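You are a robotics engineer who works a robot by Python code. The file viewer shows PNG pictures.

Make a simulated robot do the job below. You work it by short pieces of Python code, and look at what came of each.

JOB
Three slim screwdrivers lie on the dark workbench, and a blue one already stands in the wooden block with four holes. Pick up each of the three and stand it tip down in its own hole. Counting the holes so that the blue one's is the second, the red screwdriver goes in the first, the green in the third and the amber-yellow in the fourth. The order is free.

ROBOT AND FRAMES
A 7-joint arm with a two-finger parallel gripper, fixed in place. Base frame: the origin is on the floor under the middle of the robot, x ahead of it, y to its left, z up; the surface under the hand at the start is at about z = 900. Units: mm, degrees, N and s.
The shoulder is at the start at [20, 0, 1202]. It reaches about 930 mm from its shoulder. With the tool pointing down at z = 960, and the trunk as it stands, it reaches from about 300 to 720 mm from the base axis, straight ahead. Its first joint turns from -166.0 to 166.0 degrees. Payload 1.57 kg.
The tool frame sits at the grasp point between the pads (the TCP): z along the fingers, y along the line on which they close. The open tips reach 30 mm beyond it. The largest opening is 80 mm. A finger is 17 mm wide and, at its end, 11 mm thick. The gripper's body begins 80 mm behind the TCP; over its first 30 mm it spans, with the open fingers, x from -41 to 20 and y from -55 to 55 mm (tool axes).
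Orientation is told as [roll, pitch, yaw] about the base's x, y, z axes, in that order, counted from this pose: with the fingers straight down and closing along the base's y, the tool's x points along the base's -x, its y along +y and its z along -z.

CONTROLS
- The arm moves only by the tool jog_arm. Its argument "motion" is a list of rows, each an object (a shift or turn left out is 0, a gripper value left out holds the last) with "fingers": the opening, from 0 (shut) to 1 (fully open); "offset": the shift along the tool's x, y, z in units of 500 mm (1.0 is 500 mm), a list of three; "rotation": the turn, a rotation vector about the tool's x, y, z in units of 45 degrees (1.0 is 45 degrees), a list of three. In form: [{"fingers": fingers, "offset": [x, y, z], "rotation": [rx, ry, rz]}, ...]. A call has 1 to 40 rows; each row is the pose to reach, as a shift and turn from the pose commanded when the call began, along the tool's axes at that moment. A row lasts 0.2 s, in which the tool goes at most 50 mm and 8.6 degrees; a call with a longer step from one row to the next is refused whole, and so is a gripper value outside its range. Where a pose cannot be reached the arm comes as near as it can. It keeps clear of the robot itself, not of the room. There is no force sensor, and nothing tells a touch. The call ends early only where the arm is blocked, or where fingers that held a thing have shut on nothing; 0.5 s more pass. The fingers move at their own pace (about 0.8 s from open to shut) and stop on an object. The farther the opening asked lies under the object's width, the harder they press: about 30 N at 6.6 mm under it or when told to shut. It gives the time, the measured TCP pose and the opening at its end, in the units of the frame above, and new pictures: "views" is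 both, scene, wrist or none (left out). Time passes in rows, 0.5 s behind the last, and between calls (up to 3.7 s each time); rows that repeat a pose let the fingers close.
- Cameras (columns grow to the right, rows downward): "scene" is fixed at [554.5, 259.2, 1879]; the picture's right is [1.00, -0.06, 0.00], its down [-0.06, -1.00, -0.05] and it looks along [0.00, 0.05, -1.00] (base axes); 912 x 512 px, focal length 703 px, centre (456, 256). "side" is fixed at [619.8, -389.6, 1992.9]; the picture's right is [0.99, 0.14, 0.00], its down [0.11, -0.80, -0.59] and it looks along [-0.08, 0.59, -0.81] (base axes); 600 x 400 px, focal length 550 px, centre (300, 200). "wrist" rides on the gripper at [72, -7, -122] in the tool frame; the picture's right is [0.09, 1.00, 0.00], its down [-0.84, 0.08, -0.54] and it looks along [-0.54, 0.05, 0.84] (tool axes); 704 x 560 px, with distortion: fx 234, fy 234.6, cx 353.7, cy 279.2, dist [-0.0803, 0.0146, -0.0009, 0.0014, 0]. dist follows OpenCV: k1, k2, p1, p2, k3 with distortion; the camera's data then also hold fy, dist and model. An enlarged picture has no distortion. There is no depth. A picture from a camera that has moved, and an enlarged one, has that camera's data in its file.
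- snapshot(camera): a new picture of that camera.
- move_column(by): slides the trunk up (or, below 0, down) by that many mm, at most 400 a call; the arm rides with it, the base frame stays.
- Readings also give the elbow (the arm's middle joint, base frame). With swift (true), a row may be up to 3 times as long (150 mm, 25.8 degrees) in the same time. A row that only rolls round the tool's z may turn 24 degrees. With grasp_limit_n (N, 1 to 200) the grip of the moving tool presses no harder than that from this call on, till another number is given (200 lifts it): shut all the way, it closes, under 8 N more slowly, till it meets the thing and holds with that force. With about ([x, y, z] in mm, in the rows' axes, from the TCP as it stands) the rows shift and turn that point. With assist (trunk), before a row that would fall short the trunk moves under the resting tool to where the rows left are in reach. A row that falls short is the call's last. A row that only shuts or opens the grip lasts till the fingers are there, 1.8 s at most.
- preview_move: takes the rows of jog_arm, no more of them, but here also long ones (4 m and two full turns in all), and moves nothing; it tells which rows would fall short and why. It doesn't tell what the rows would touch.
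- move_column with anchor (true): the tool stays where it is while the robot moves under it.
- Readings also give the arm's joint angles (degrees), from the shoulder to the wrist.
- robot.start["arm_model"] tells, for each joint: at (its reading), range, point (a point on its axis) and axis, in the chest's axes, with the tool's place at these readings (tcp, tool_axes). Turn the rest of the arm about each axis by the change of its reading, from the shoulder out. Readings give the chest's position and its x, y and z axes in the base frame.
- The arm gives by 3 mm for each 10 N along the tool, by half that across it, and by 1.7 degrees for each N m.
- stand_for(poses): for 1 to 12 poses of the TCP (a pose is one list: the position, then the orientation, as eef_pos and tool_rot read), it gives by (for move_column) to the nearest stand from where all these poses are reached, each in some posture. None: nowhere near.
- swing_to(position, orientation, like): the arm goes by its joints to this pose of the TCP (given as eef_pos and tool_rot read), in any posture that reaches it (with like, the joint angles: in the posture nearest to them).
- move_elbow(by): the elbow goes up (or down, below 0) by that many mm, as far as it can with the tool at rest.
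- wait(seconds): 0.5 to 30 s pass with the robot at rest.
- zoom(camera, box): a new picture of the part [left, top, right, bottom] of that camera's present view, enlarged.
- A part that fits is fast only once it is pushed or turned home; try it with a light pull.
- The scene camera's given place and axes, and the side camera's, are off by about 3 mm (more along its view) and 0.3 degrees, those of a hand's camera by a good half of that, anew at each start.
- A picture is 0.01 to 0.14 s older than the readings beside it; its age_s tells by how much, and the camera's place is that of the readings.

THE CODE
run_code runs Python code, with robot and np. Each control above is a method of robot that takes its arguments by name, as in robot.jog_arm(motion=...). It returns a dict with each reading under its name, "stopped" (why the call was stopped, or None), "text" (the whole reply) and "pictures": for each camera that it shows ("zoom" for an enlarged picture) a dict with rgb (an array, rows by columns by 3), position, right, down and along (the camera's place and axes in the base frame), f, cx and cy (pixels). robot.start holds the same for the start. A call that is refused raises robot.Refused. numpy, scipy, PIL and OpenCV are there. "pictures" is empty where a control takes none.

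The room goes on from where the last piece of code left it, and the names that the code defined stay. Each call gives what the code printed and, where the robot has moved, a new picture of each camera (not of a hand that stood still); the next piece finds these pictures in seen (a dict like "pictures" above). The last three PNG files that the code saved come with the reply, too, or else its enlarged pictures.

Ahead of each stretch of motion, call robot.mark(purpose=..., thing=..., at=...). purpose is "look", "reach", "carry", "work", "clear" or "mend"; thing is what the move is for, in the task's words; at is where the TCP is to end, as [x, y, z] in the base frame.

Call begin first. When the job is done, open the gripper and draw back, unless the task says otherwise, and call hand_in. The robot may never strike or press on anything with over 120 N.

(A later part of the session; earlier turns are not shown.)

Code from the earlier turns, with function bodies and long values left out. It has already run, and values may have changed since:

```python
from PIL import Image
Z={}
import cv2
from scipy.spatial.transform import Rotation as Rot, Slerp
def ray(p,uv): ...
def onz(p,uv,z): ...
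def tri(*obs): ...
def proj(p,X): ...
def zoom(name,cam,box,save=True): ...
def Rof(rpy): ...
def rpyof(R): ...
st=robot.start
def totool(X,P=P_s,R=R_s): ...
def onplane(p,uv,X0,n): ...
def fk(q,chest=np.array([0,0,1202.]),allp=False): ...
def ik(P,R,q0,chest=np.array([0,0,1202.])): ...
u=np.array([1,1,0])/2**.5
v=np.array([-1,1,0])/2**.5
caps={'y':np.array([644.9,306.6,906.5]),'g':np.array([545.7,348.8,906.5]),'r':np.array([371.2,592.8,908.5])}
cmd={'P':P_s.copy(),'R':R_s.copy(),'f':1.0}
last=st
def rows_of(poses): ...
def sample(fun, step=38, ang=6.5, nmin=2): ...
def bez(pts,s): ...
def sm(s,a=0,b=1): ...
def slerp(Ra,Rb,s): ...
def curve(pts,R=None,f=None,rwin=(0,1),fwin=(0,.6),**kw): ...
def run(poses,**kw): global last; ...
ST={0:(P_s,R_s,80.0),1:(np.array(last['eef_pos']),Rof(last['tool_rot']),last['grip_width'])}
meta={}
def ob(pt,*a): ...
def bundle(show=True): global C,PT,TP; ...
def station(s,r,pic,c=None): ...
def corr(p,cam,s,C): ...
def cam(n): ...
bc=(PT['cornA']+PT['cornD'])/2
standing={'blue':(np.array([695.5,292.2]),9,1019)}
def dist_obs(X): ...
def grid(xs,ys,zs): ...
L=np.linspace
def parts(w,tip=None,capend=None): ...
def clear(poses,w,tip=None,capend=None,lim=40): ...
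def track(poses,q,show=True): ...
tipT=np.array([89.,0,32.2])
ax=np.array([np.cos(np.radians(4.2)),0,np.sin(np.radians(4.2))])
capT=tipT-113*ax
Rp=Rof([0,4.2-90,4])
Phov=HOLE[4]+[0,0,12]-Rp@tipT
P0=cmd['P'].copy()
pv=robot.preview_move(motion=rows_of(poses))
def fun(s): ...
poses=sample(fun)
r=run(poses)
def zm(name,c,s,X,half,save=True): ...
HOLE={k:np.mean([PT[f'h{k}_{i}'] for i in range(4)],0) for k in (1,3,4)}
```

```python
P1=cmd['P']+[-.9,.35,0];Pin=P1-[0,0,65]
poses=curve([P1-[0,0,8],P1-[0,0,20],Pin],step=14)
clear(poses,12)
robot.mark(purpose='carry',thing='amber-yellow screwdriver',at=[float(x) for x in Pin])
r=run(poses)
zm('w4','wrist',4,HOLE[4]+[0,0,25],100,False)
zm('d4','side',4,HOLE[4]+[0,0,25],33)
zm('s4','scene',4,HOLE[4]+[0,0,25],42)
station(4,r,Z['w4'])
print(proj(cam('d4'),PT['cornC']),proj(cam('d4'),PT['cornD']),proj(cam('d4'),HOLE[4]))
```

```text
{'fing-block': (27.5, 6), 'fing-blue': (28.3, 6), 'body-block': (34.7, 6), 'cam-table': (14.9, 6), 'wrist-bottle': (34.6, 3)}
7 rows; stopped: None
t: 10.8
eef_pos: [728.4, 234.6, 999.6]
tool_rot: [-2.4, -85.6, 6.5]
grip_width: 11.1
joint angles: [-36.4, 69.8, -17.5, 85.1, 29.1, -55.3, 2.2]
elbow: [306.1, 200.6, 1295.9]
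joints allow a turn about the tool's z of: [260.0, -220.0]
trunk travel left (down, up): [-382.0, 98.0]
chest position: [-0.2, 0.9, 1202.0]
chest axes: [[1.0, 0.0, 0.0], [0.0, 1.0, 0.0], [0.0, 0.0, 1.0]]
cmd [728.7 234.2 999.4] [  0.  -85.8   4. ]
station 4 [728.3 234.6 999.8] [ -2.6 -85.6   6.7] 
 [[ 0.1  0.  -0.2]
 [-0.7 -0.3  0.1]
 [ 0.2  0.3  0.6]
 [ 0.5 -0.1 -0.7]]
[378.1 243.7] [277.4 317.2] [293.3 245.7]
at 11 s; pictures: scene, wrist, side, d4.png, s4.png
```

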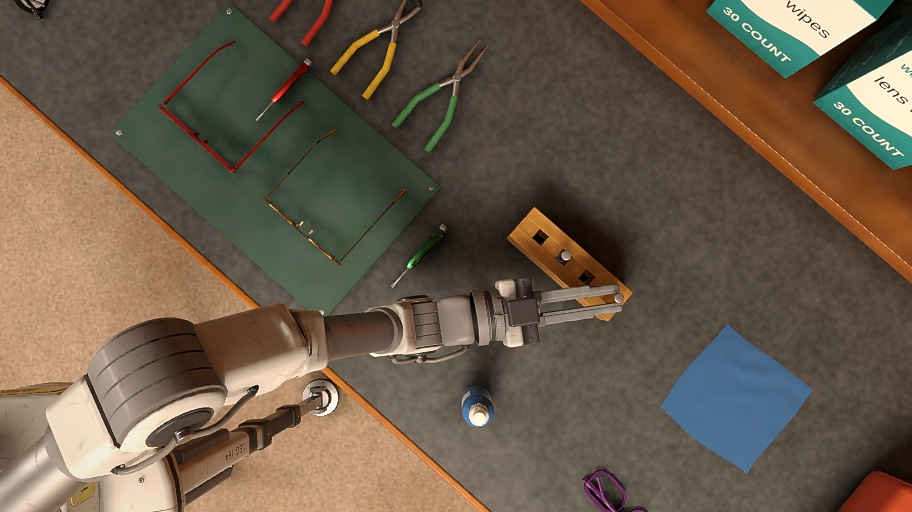

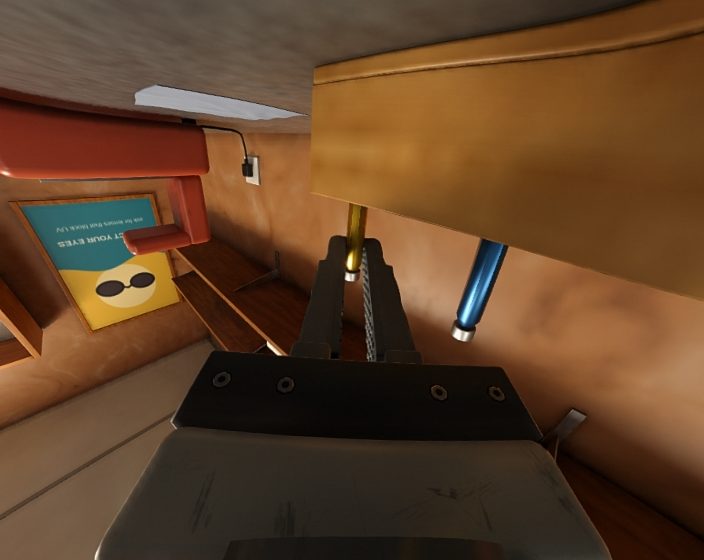

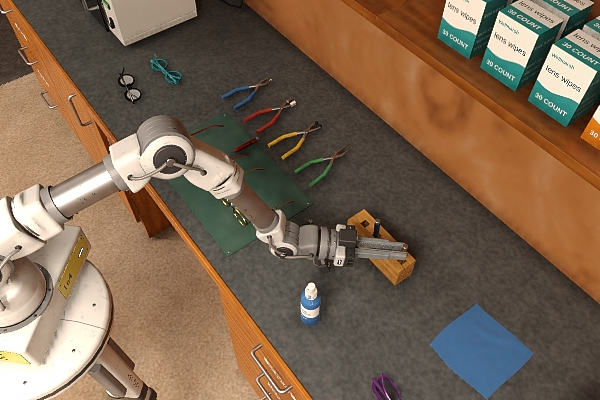

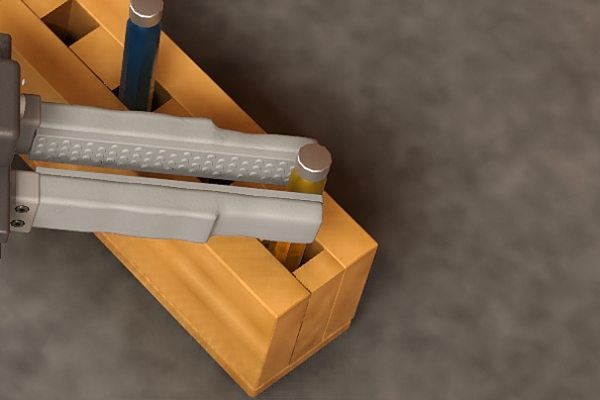

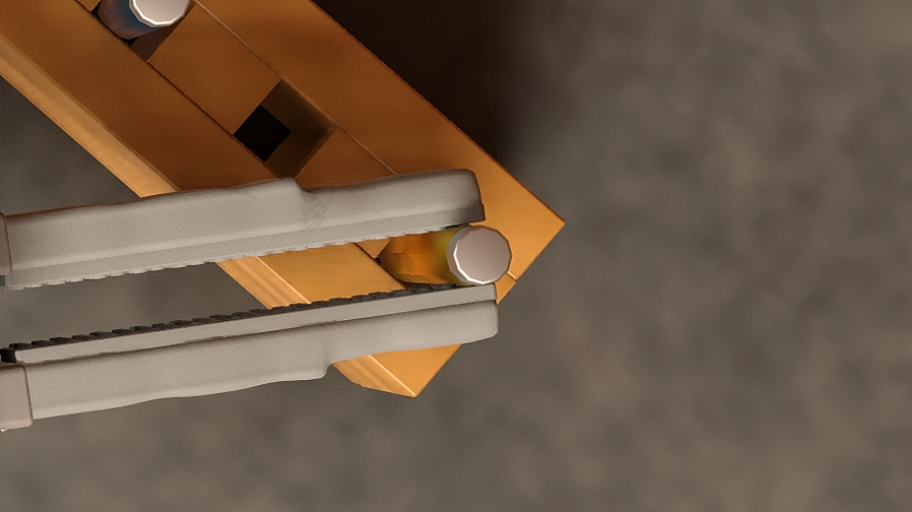

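```python
Rg=Rof([0,10,45]);gp=PT['gcap']-20*u;gp[2]=905.8
Pg=gp-26.3*Rg[:,2]+[.3,-.3,.6];print(Pg)
P0=cmd['P'].copy();zt=cmd['R'][:,2].copy()
standing['yellow']=(HOLE[4][:2],7,1019)
def fun(s):
    P=bez([P0,P0-25*zt+[0,0,35],[675,232,1095],[580,290,1090],Pg+[0,0,90],Pg+[0,0,22]],s)
    t=sm(s,0.04,0.95)*.5+.5*np.clip((s-.08)/.84,0,1)
    return P,Rof([0,-85.8+95.8*t,4+41*t]),None
poses=sample(fun)+[(Pg+[0,0,h],Rg,None) for h in (11,4,0)]
track(poses,last['joint angles']);clear(poses,30)
print(robot.preview_move(motion=rows_of(poses))['text'])
```

```text
[532.7 334.1 932.3]
[ 720.7  233.8 1011.5] [ -0.  -85.7   4. ] [-36.9  67.7 -17.6  87.7  28.9 -55.8   2.5]
[ 710.8  234.3 1025.3] [ -0.  -81.7   5.8] [-36.9  62.8 -17.4  92.2  25.1 -51.8   3.5]
[ 699.9  236.3 1037.6] [ -0.  -75.7   8.3] [-36.1  57.2 -16.7  96.2  19.8 -45.1   4.4]
[ 688.9  239.3 1047.2] [  0.  -69.8  10.8] [-35.   52.4 -15.6  98.6  14.7 -37.8   5. ]
[ 677.7  243.3 1054.6] [ -0.  -63.9  13.4] [-33.4  48.3 -13.9  99.8   9.8 -29.9   5.5]
[ 666.2  248.  1060.1] [  0.  -57.9  15.9] [-31.4  44.9 -11.4  99.9   5.2 -21.6   5.8]
[ 654.4  253.5 1063.7] [ -0.  -52.   18.5] [-28.8  42.4  -7.9  99.1   1.1 -13.1   5.9]
[ 642.4  259.6 1065.7] [  0.  -46.1  21. ] [-25.8  40.7  -3.6  97.6  -2.1  -4.3   5.2]
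[ 630.3  266.3 1065.9] [ -0.  -40.1  23.5] [-23.2  40.    0.5  95.4  -3.8   4.5   3.6]
[ 618.   273.4 1064.5] [  0.  -34.2  26.1] [-21.6  40.1   3.6  92.6  -4.4  13.2   1.6]
[ 605.7  280.9 1061.4] [ -0.  -28.3  28.6] [-21.2  40.9   5.6  89.3  -4.6  21.7  -0.3]
[ 593.5  288.8 1056.4] [  0.  -22.4  31.2] [-21.6  42.4   6.7  85.6  -4.9  30.   -1.7]
[ 581.5  296.9 1049.4] [ -0.  -16.4  33.7] [-22.5  44.5   7.4  81.4  -5.3  38.1  -2.9]
[ 569.7  305.1 1040.2] [ -0.  -10.5  36.2] [-23.9  47.2   7.7  76.9  -5.9  45.9  -3.9]
[ 558.5  313.4 1028.3] [ 0.  -4.6 38.8] [-25.5  50.7   7.8  71.8  -6.7  53.5  -4.8]
[ 548.   321.4 1012.9] [ 0.   1.4 41.3] [-27.3  54.9   7.8  66.   -7.6  60.9  -5.7]
[538.9 328.8 992.5] [ 0.   7.3 43.8] [-29.2  60.3   7.6  59.2  -8.5  68.2  -6.7]
[533.6 333.3 968.7] [ 0. 10. 45.] [-30.3  64.1   7.4  55.8  -9.1  70.4  -7. ]
[532.7 334.1 954.3] [ 0. 10. 45.] [-30.5  65.4   7.3  55.8  -9.2  69.1  -6.9]
[532.7 334.1 943.3] [ 0. 10. 45.] [-30.5  66.5   7.3  55.5  -9.2  68.3  -6.8]
[532.7 334.1 936.3] [ 0. 10. 45.] [-30.5  67.2   7.2  55.4  -9.3  67.8  -6.8]
[532.7 334.1 932.3] [ 0. 10. 45.] [-30.5  67.6   7.2  55.2  -9.3  67.5  -6.8]
{'fing-table': (1.3, 21), 'fing-block': (39.5, 0), 'fing-blue': (17.2, 2), 'fing-yellow': (7.7, 0), 'cam-table': (27.1, 0), 'wrist-bottle': (38.7, 0)}
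every row is in reach
at 11 s; pictures: scene, wrist, side
```

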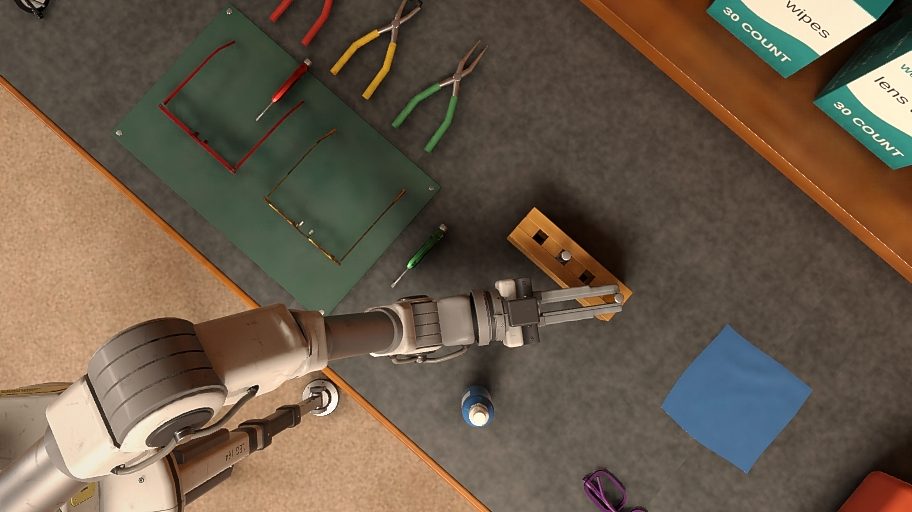

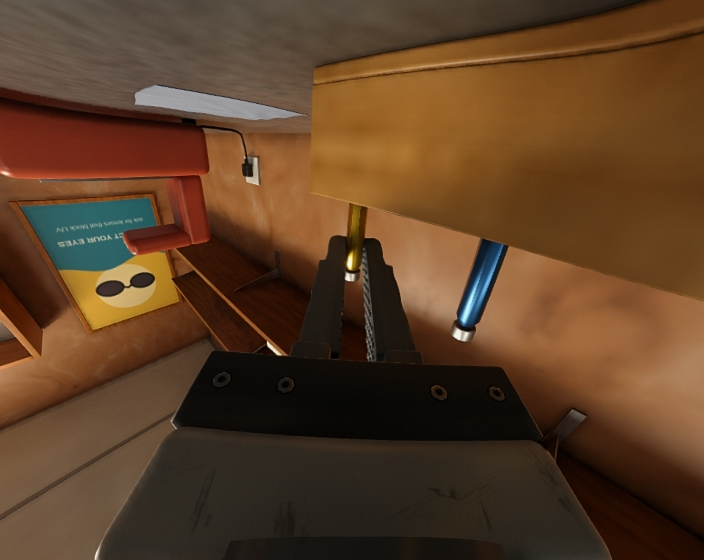

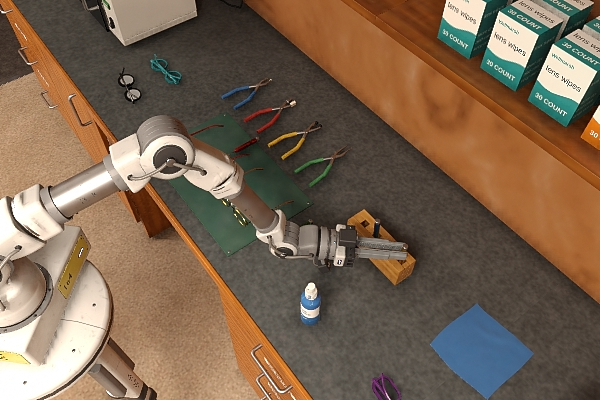

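```python
robot.mark(purpose='clear',thing='amber-yellow screwdriver',at=[float(x) for x in cmd['P']])
r=run([(cmd['P'],cmd['R'],0.38)])
zm('d4b','side',4,HOLE[4]+[0,0,25],33)
```

```text
1 rows; stopped: None
t: 11.4
eef_pos: [728.4, 234.5, 999.5]
tool_rot: [-2.4, -85.6, 6.4]
grip_width: 30.0
joint angles: [-36.4, 69.8, -17.5, 85.1, 29.1, -55.3, 2.3]
elbow: [306.1, 200.6, 1295.9]
joints allow a turn about the tool's z of: [260.0, -220.0]
trunk travel left (down, up): [-382.0, 98.0]
chest position: [-0.2, 0.9, 1202.0]
chest axes: [[1.0, 0.0, 0.0], [0.0, 1.0, 0.0], [0.0, 0.0, 1.0]]
cmd [728.7 234.2 999.4] [  0.  -85.8   4. ]
at 11 s; pictures: scene, wrist, side, d4b.png
```

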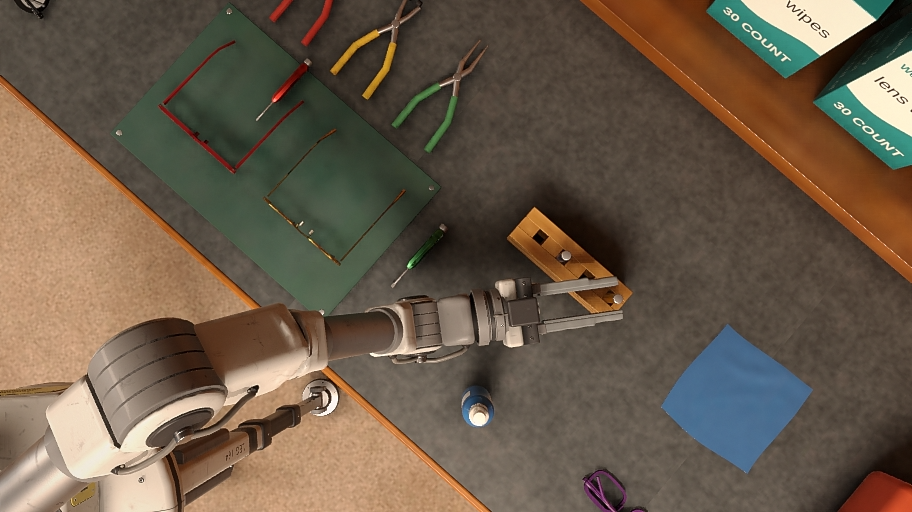

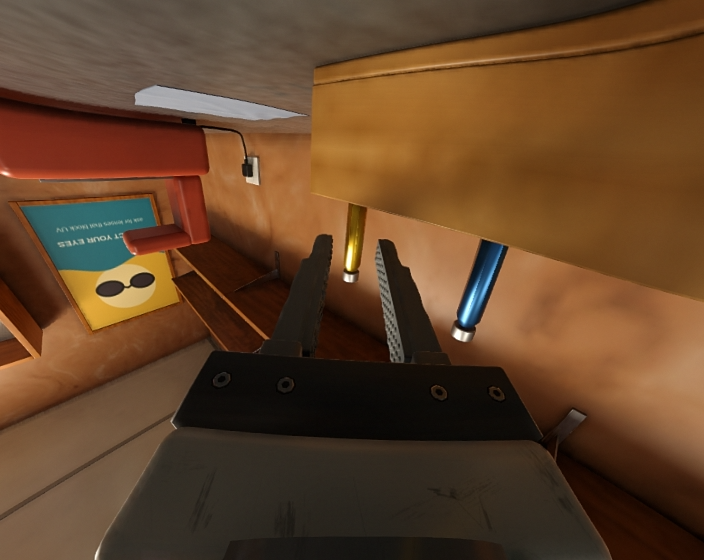

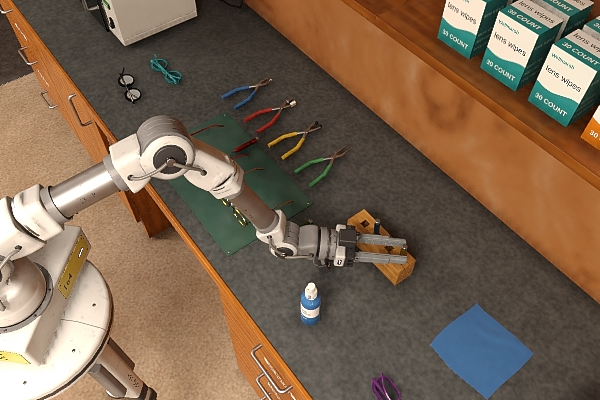

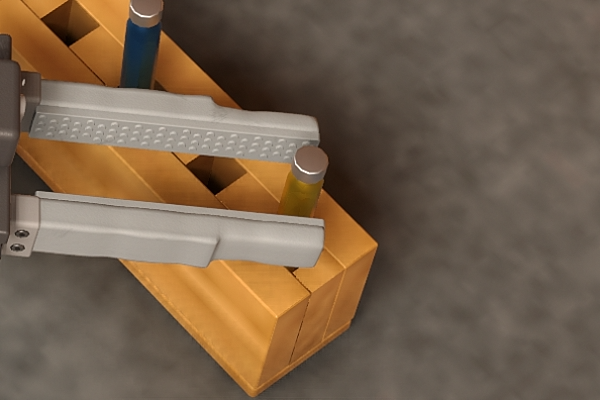

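```python
robot.mark(purpose='reach',thing='green screwdriver',at=[float(x) for x in Pg])
r=run(poses)
zoom('w5_a','wrist',[270,80,450,300]);meta['w5_a']=('wrist',5)
zm('d5','side',5,gp-20*u,33)
station(5,r,Z['w5_a'])
for k in('gtip','gneck','gcap'): print(k,proj(cam('w5_a'),PT[k]),totool(PT[k],*ST[5][:2]))
zm('d5r','side',5,caps['r']-55*u,33)
```

```text
22 rows; stopped: None
t: 16.3
eef_pos: [532.7, 335.2, 932.6]
tool_rot: [0.0, 9.9, 44.9]
grip_width: 30.0
joint angles: [-30.1, 67.7, 8.2, 55.3, -10.3, 67.4, -6.1]
elbow: [317.2, 176.2, 1308.3]
joints allow a turn about the tool's z of: [200.0, -180.0]
trunk travel left (down, up): [-382.0, 98.0]
chest position: [-0.2, 0.9, 1202.0]
chest axes: [[1.0, 0.0, 0.0], [0.0, 1.0, 0.0], [0.0, 0.0, 1.0]]
cmd [532.7 334.1 932.3] [ 0. 10. 45.]
station 5 [532.5 335.1 931.9] [-0.   9.9 44.8] 
 [[ 0.2  0.1  0.7]
 [ 0.3 -0.9 -0.3]
 [-0.7  1.3 -0.3]
 [ 0.3 -0.7 -0. ]]
gtip [372.1  61.8] [87.8 -0.6 42.3]
gneck [357.  231.8] [53.5 -0.4 35.9]
gcap [331.1 503.4] [-19.2  -0.4  23.1]
at 16 s; pictures: scene, wrist, side, w5_a.png, d5.png, d5r.png
```

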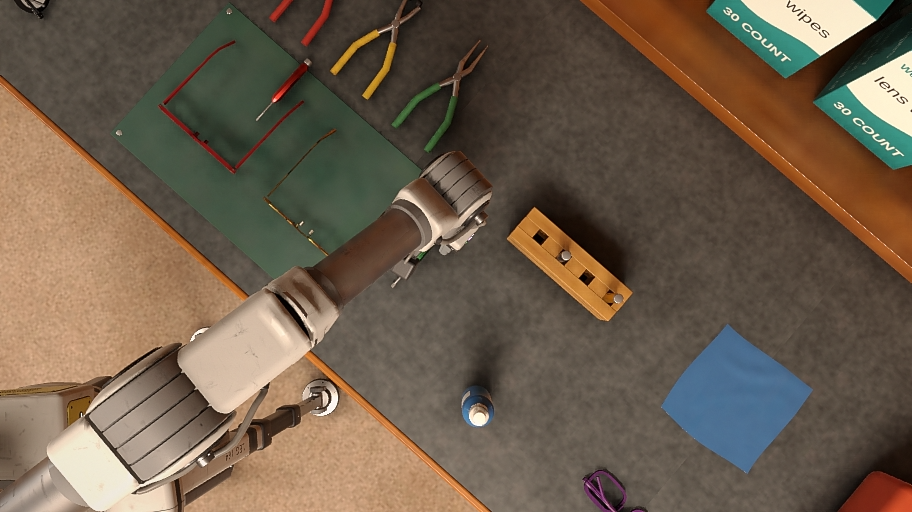

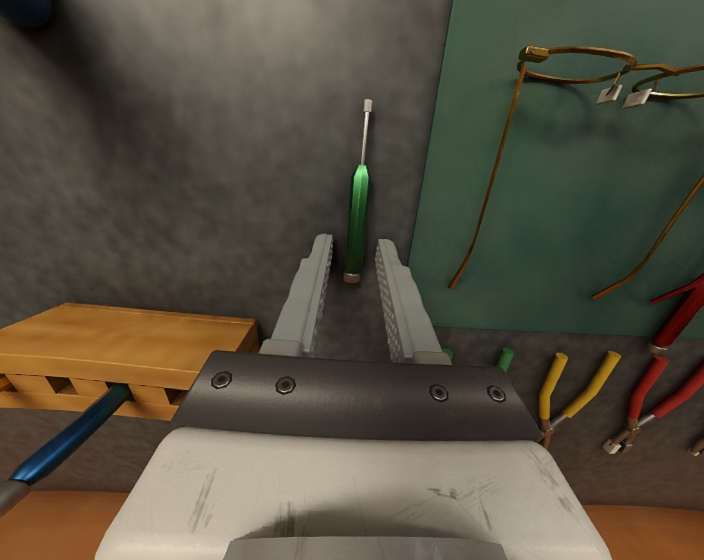

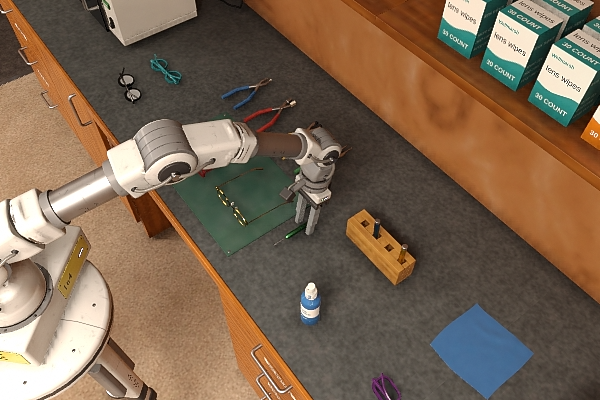

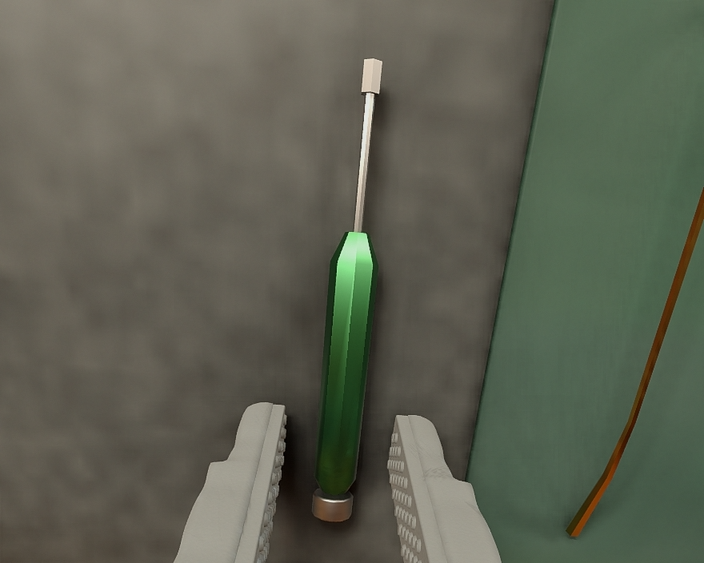

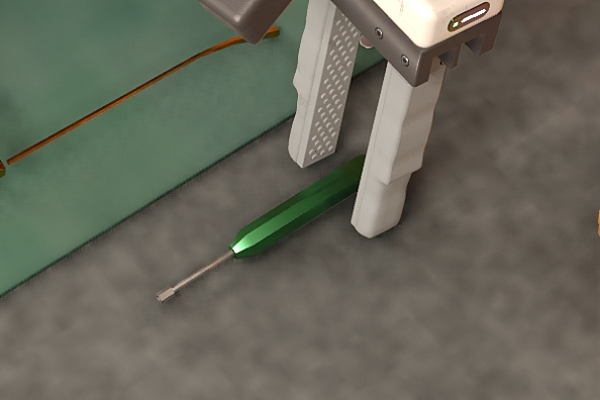

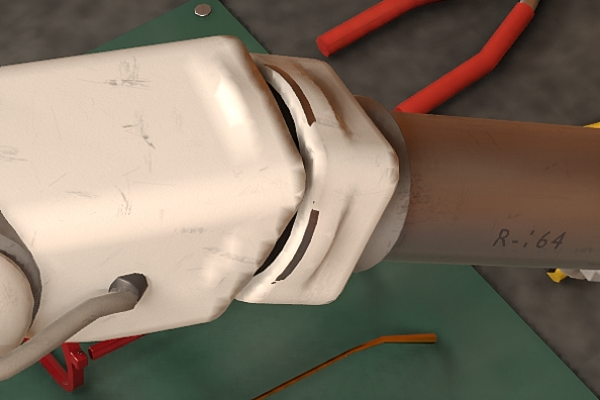

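```python
r=run([(cmd['P'],cmd['R'],0.0)])
zoom('w5_g','wrist',[270,80,450,300]);meta['w5_g']=('wrist',5)
zm('s5','scene',5,HOLE[3]+[0,0,45],45)
tipT=np.array([88.8,0,41.7]);ax=np.array([np.cos(np.radians(9.9)),0,np.sin(np.radians(9.9))]);capT=tipT-112.5*ax
Rp=Rof([0,9.9-90,19]);Phov=HOLE[3]+[0,0,12]-Rp@tipT
P0=cmd['P'].copy()
def fun(s):
    P=bez([P0,P0+[0,0,80],[580,280,1090],Phov-45*Rp[:,2]+[0,0,35],Phov],s)
    t=sm(s,0.03,0.97)*.5+.5*np.clip((s-.07)/.86,0,1)
    return P,Rof([0,10+(-80.1-10)*t,45-26*(1-(1-t)**1.7)]),None
poses=sample(fun)
track(poses,last['joint angles']);clear(poses,12,tipT,capT)
clear([(Phov-[0,0,h],Rp,None) for h in (0,30,50,65)],21)
print(robot.preview_move(motion=rows_of(poses))['text'])
```

```text
1 rows; stopped: None
t: 16.8
eef_pos: [532.7, 335.1, 932.5]
tool_rot: [0.0, 9.9, 44.9]
grip_width: 11.1
joint angles: [-30.1, 67.7, 8.2, 55.2, -10.3, 67.4, -6.1]
elbow: [317.2, 176.2, 1308.3]
joints allow a turn about the tool's z of: [200.0, -180.0]
trunk travel left (down, up): [-382.0, 98.0]
chest position: [-0.2, 0.9, 1201.9]
chest axes: [[1.0, 0.0, 0.0], [0.0, 1.0, 0.0], [0.0, 0.0, 1.0]]
cmd [532.7 334.1 932.3] [ 0. 10. 45.]
[533.3 333.5 946.1] [ 0. 10. 45.] [-30.   66.3   8.3  55.6 -10.2  68.6  -6.4]
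[536.2 330.4 967.8] [ 0.   6.8 43.4] [-28.9  61.9   8.5  60.5  -9.6  64.9  -5.4]
[541.5 325.2 988.1] [ 0.   1.2 40.8] [-27.3  56.4   8.7  67.8  -8.8  57.6  -3.8]
[ 547.8  319.4 1004.8] [-0.  -4.4 38.3] [-25.9  51.8   8.6  74.   -8.   50.3  -2.4]
[ 555.   313.2 1019.3] [  0.  -10.1  35.9] [-24.8  47.9   8.3  79.6  -7.5  43.   -1. ]
[ 562.8  306.8 1032.1] [  0.  -15.8  33.6] [-23.9  44.6   7.8  84.5  -7.1  35.5   0.3]
[ 571.3  300.3 1043.3] [ -0.  -21.6  31.5] [-23.4  41.8   7.   89.   -7.   27.9   1.8]
[ 580.3  293.9 1053.4] [  0.  -27.4  29.4] [-23.3  39.6   5.7  93.   -7.   20.1   3.3]
[ 589.9  287.5 1062.2] [  0.  -33.3  27.5] [-23.9  38.    3.7  96.6  -7.   12.2   5. ]
[ 600.1  281.2 1069.9] [  0.  -39.2  25.8] [-25.3  37.1   0.8  99.6  -6.8   4.1   6.6]
[ 610.9  275.2 1076.4] [  0.  -45.2  24.2] [-27.2  36.9  -2.6 102.1  -5.9  -4.2   7.6]
[ 622.3  269.4 1081.6] [  0.  -51.2  22.8] [-29.   37.5  -5.8 104.   -4.1 -12.6   7.8]
[ 634.5  264.1 1085.4] [  0.  -57.2  21.5] [-30.1  38.9  -8.  105.2  -2.1 -21.    7.5]
[ 647.4  259.3 1087.5] [  0.  -63.3  20.5] [-30.5  41.1  -9.4 105.5  -0.3 -29.4   7.1]
[ 661.5  255.4 1087.4] [  0.  -69.4  19.7] [-30.4  44.2 -10.1 104.9   1.2 -37.7   6.8]
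[ 677.  253. 1084.] [  0.  -75.6  19.2] [-29.9  48.2 -10.5 102.9   2.3 -45.8   6.9]
[ 691.4  253.1 1076.9] [  0. -80.  19.] [-29.4  52.2 -10.5  99.8   3.  -51.1   7. ]
[ 701.9  255.4 1068.2] [  0.  -80.1  19. ] [-29.   54.4 -10.5  97.    2.9 -50.6   7.2]
{'fing-table': (15.1, 0), 'fing-blue': (39.5, 17), 'fing-yellow': (39.7, 17), 'wrist-bottle': (36.3, 17), 'shaft-table': (17.9, 0), 'shaft-block': (9.8, 17), 'shaft-blue': (21.0, 15), 'shaft-yellow': (30.5, 17), 'handle-table': (13.8, 0), 'handle-blue': (18.9, 15), 'handle-yellow': (26.5, 17)}
{'fing-block': (28.4, 3), 'fing-blue': (0.3, 3), 'fing-yellow': (12.0, 3), 'cam-table': (30.9, 3), 'ring-bottle': (32.0, 3), 'wrist-bottle': (15.5, 3)}
every row is in reach
at 17 s; pictures: scene, wrist, side, w5_g.png, s5.png
```

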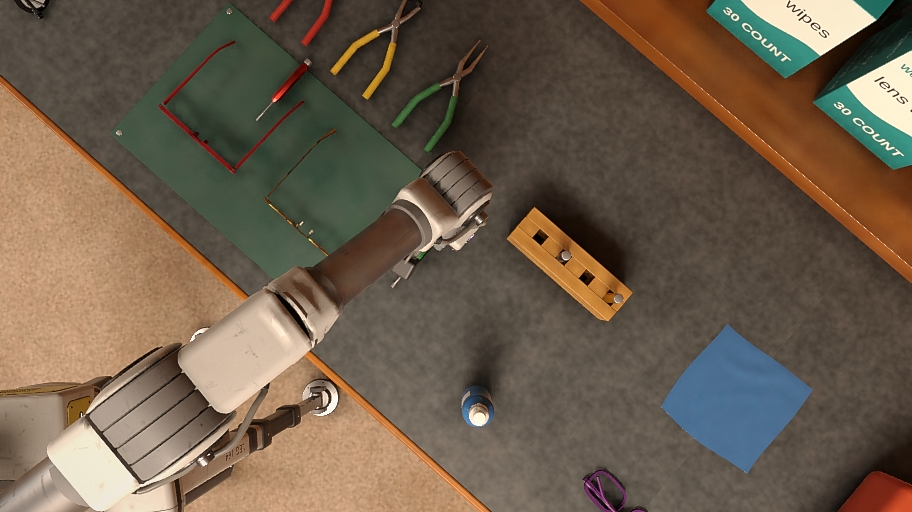

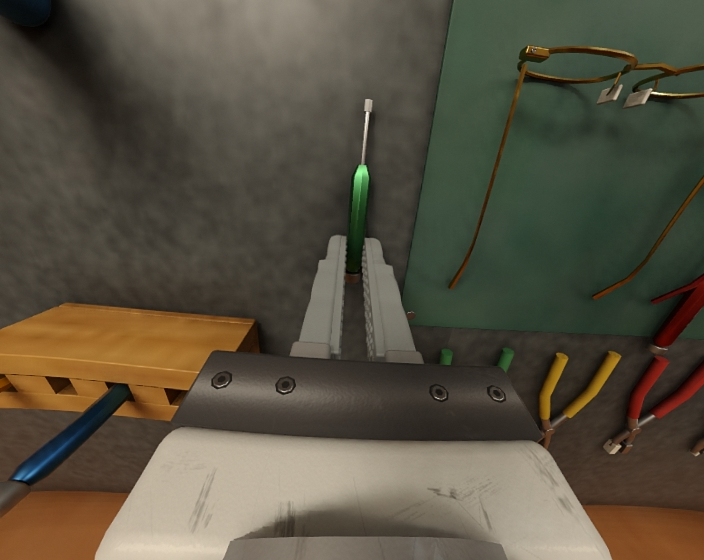

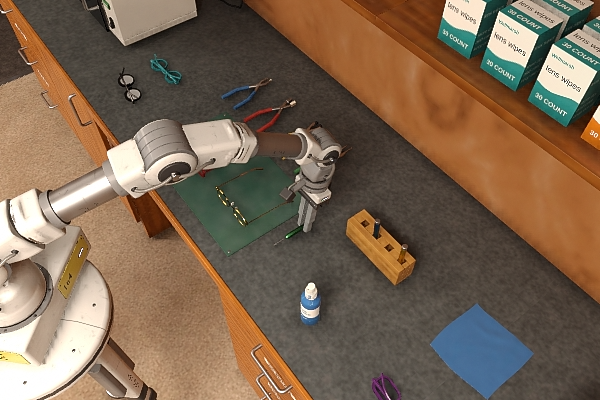

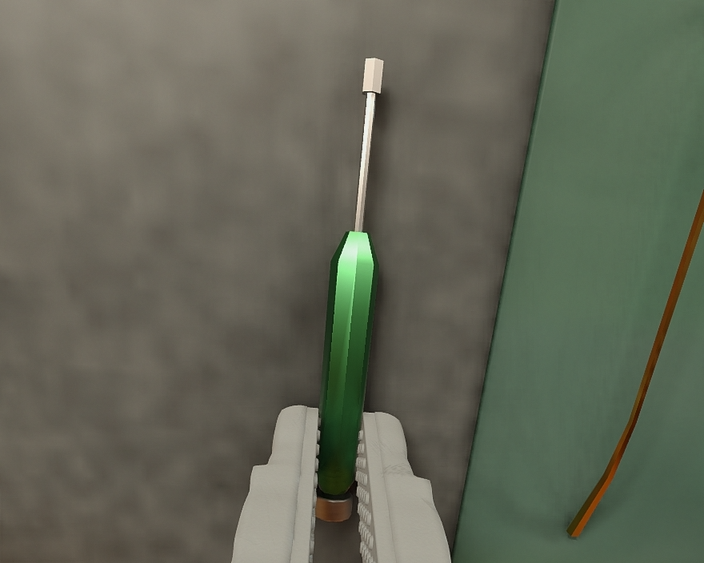

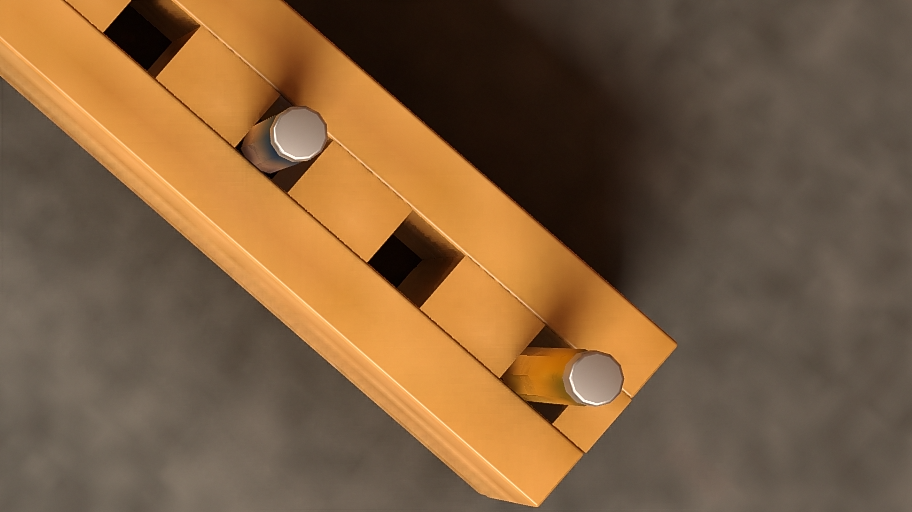

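```python
standing['blue']=(np.array([693.5,292.1]),7,1019)
Rp=Rof([0,9.9-90,22]);Phov=HOLE[3]+[0,0,12]-Rp@tipT
def fun(s):
    P=bez([P0,P0+[0,0,80],[580,280,1090],Phov-45*Rp[:,2]+[0,0,35],Phov],s)
    t=sm(s,0.03,0.97)*.5+.5*np.clip((s-.07)/.86,0,1)
    return P,Rof([0,10+(-80.1-10)*t,45-23*(1-(1-t)**2)]),None
poses=sample(fun);clear(poses,12,tipT,capT);clear([(Phov-[0,0,h],Rp,None) for h in (0,30,50,65)],21)
robot.mark(purpose='carry',thing='green screwdriver',at=[float(x) for x in Phov-[0,0,65]])
r=run(poses)
zm('w6','wrist',6,HOLE[3]+[0,0,35],100)
zm('d6','side',6,HOLE[3]+[0,0,55],33)
zm('s6','scene',6,HOLE[3]+[0,0,55],42)
zm('d6r','side',6,caps['r']-55*u,33,False)
station(6,r,Z['w6'])
```

```text
{'fing-table': (15.0, 0), 'fing-yellow': (39.5, 17), 'wrist-bottle': (27.3, 17), 'shaft-table': (17.8, 0), 'shaft-block': (9.8, 17), 'shaft-blue': (24.0, 15), 'shaft-yellow': (30.5, 17), 'handle-table': (13.7, 0), 'handle-blue': (21.7, 15), 'handle-yellow': (26.5, 17)}
{'fing-block': (28.4, 3), 'fing-blue': (4.0, 3), 'fing-yellow': (11.5, 3), 'cam-table': (30.9, 3), 'ring-bottle': (21.7, 3), 'wrist-bottle': (4.1, 3)}
18 rows; stopped: None
t: 21.0
eef_pos: [703.1, 254.6, 1068.5]
tool_rot: [0.7, -80.1, 21.3]
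grip_width: 11.0
joint angles: [-23.4, 54.0, -4.9, 96.9, -2.7, -51.1, 5.5]
elbow: [305.9, 121.3, 1389.1]
joints allow a turn about the tool's z of: [290.0, -290.0]
trunk travel left (down, up): [-382.0, 98.0]
chest position: [-0.2, 0.9, 1202.0]
chest axes: [[1.0, 0.0, 0.0], [0.0, 1.0, 0.0], [0.0, 0.0, 1.0]]
cmd [ 702.4  254.2 1068.2] [  0.  -80.1  22. ]
station 6 [ 702.4  254.5 1068.3] [  0.8 -80.1  21.2] 
 [[ 0.7  0.1  0.2]
 [ 0.1 -0.2 -0.1]
 [-0.8  0.1  0.2]
 [ 0.  -0.  -0.4]]
at 21 s; pictures: scene, wrist, side, w6.png, d6.png, s6.png
```

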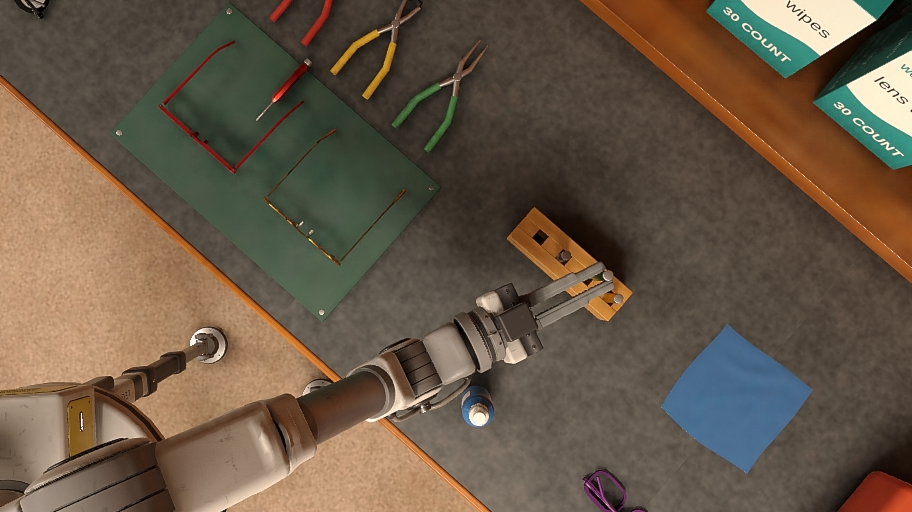

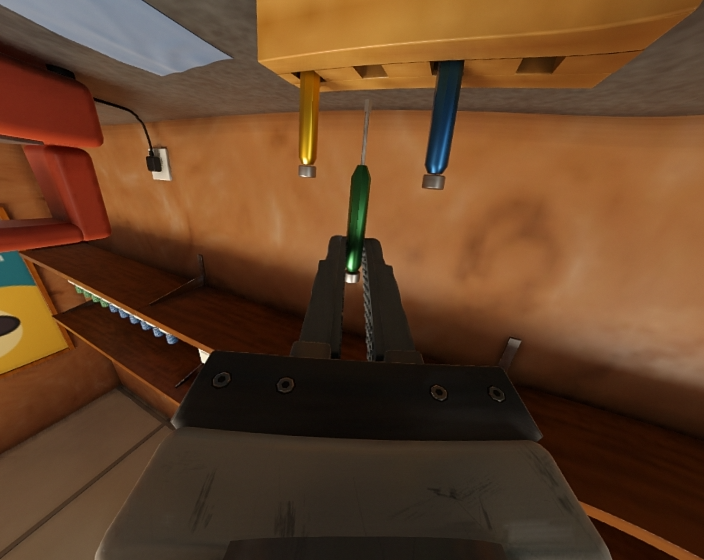

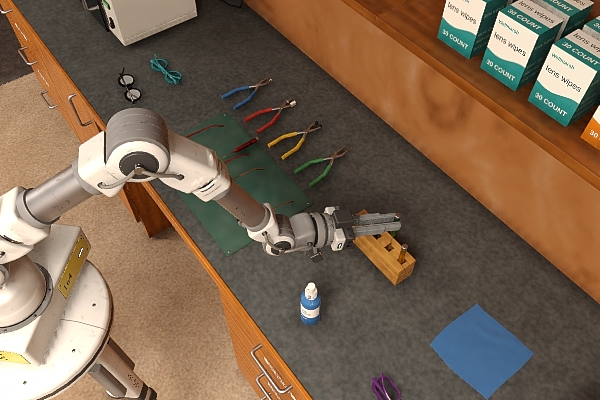

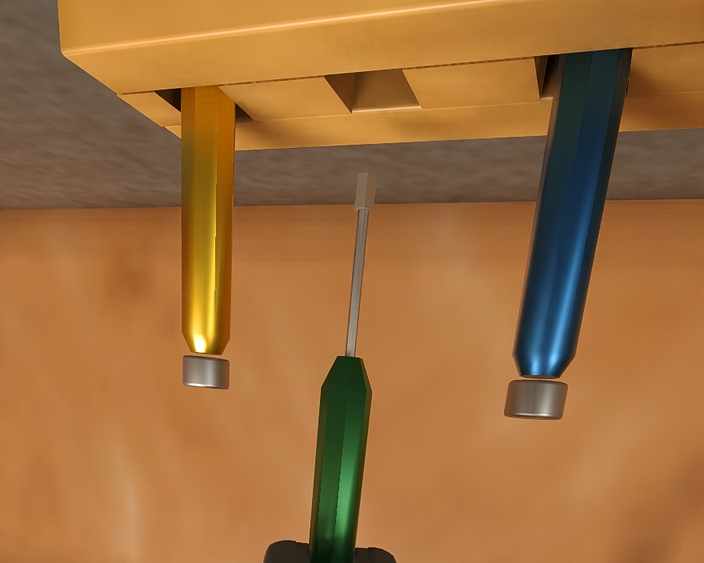

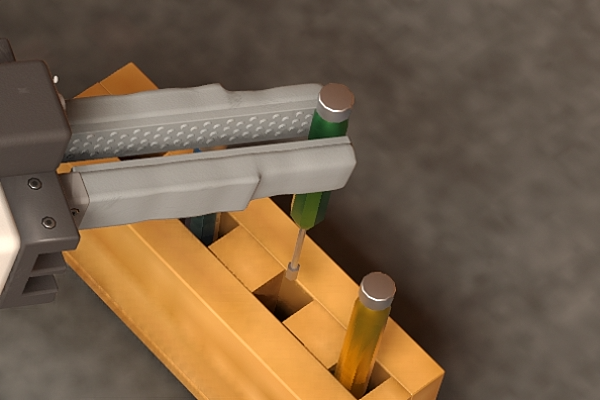

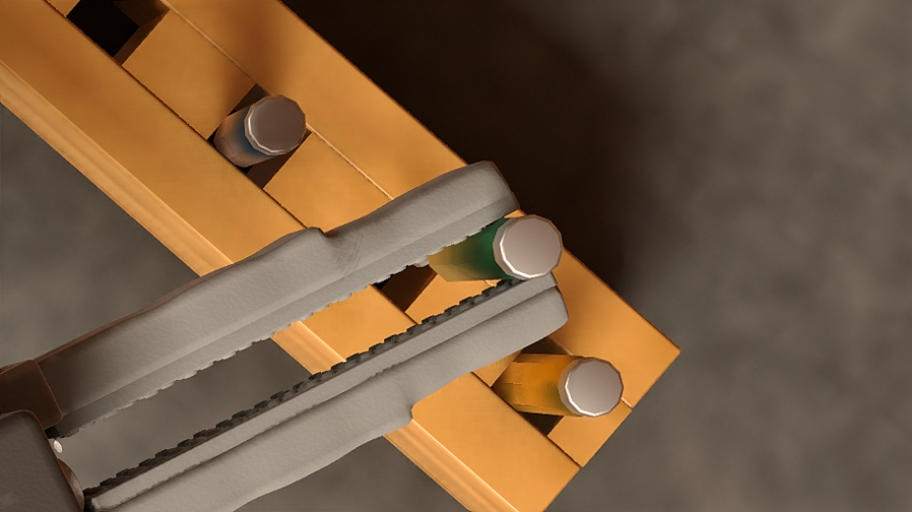

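```python
ob('gtip','w5_a',(373,59));ob('gneck','w5_a',(358,232));ob('gcap','w5_a',(332,505))
ob('h3_0','w6',(422,109));ob('h3_1','w6',(351,113));ob('h3_2','w6',(324,75));ob('h3_3','w6',(402,68))
ob('g6tip','w6',(366,173),'d6',(291,277))
ob('g6top','d6',(337,97),'s6',(532,246))
bundle(False)
HOLE={k:np.mean([PT[f'h{k}_{i}'] for i in range(4)],0) for k in (1,3,4)}
print(totool(PT['g6tip'],*ST[6][:2]),totool(PT['g6top'],*ST[6][:2]),np.linalg.norm(PT['g6tip']-PT['g6top']))
print(PT['g6tip']-HOLE[3],PT['g6top']-HOLE[3])
print('yellow top',tri((cam('d6'),(378,285)),(cam('s6'),(595,387))))
P,R,_=ST[6]
print('bottle top',tri((cam('bottle'),(452,358)),(cam('sblock'),(65,362))))
z=zm('s6b','scene',6,[540,150,1090],65,False);im=z['rgb'].copy()
for rad,zz in((12,1042+65),(21,1000+65)):
  for a in np.arange(0,6.3,.15):
    q=proj(cam('s6b'),[573.5+rad*np.cos(a),108+rad*np.sin(a),zz]);cv2.circle(im,tuple(int(x) for x in q),1,(255,0,255),-1)
Image.fromarray(im).save('s6b.png');Image.fromarray(Z['d6r']['rgb']).save('d6r.png')
```

```text
[87.9 -0.6 42.2] [-23.1  -0.4  22.8] 112.68307818762389
[ 0.8  0.1 13.2] [  0.8   0.  125.8]
yellow top (array([ 751.9,  235.6, 1020.4]), array([0.1, 0.1]))
bottle top (array([ 572.5,  105.8, 1043. ]), array([0., 0.]))
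at 21 s; pictures: s6b.png, d6r.png
```

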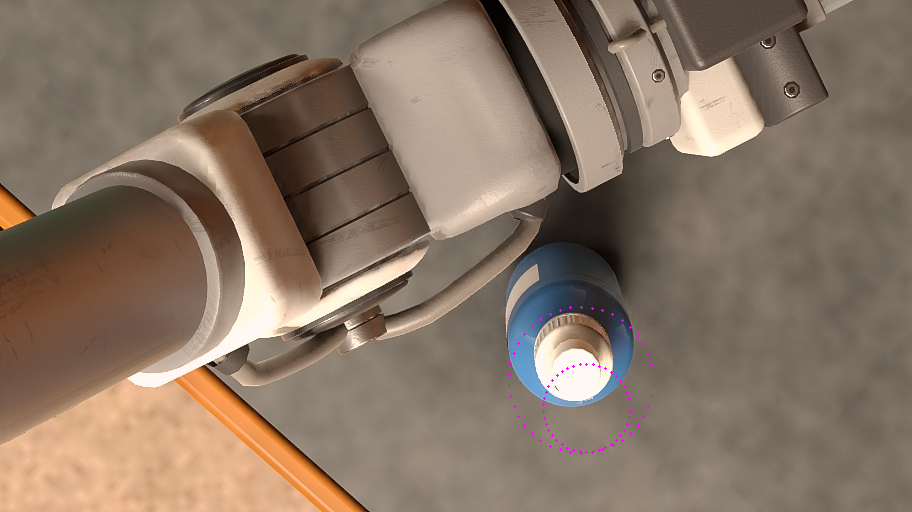

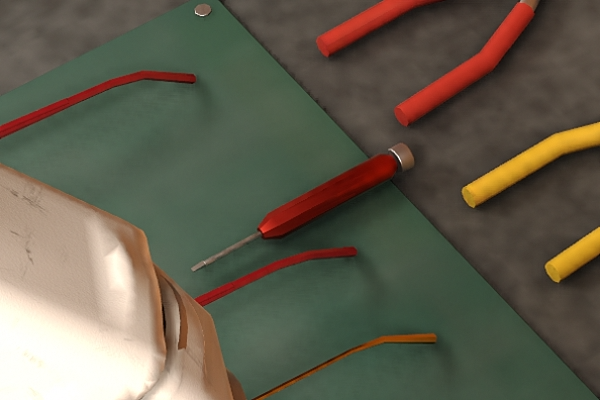

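```python
P1=cmd['P']+[-.3,0,0];Pin=P1-[0,0,66.5]
poses=curve([P1-[0,0,8],P1-[0,0,20],Pin],step=14)
robot.mark(purpose='carry',thing='green screwdriver',at=[float(x) for x in Pin])
r=run(poses)
zm('w7','wrist',7,HOLE[3]+[0,0,25],100,False)
zm('d7','side',7,HOLE[3]+[0,0,25],33)
zm('s7','scene',7,HOLE[3]+[0,0,25],42)
station(7,r,Z['w7'])
print(proj(cam('s7'),PT['cornC']),proj(cam('d7'),PT['cornC']))
```

```text
7 rows; stopped: None
t: 22.8
eef_pos: [702.3, 254.0, 1001.6]
tool_rot: [0.8, -80.2, 21.1]
grip_width: 11.0
joint angles: [-23.9, 63.1, -5.6, 92.9, -1.8, -56.3, 5.9]
elbow: [328.8, 132.1, 1334.8]
joints allow a turn about the tool's z of: [270.0, -240.0]
trunk travel left (down, up): [-382.0, 98.0]
chest position: [-0.3, 0.9, 1201.9]
chest axes: [[1.0, 0.0, 0.0001], [0.0, 1.0, 0.0001], [-0.0001, -0.0001, 1.0]]
cmd [ 702.1  254.2 1001.7] [  0.  -80.1  22. ]
station 7 [ 702.2  254.1 1001.5] [  0.7 -80.3  21.3] 
 [[ 0.1 -0.1  0.1]
 [ 0.2  0.3 -0.1]
 [-0.3 -0.4  0.1]
 [-0.   0.4 -0.2]]
[711.7 349.7] [456.8 322.5]
at 23 s; pictures: scene, wrist, side, d7.png, s7.png
```

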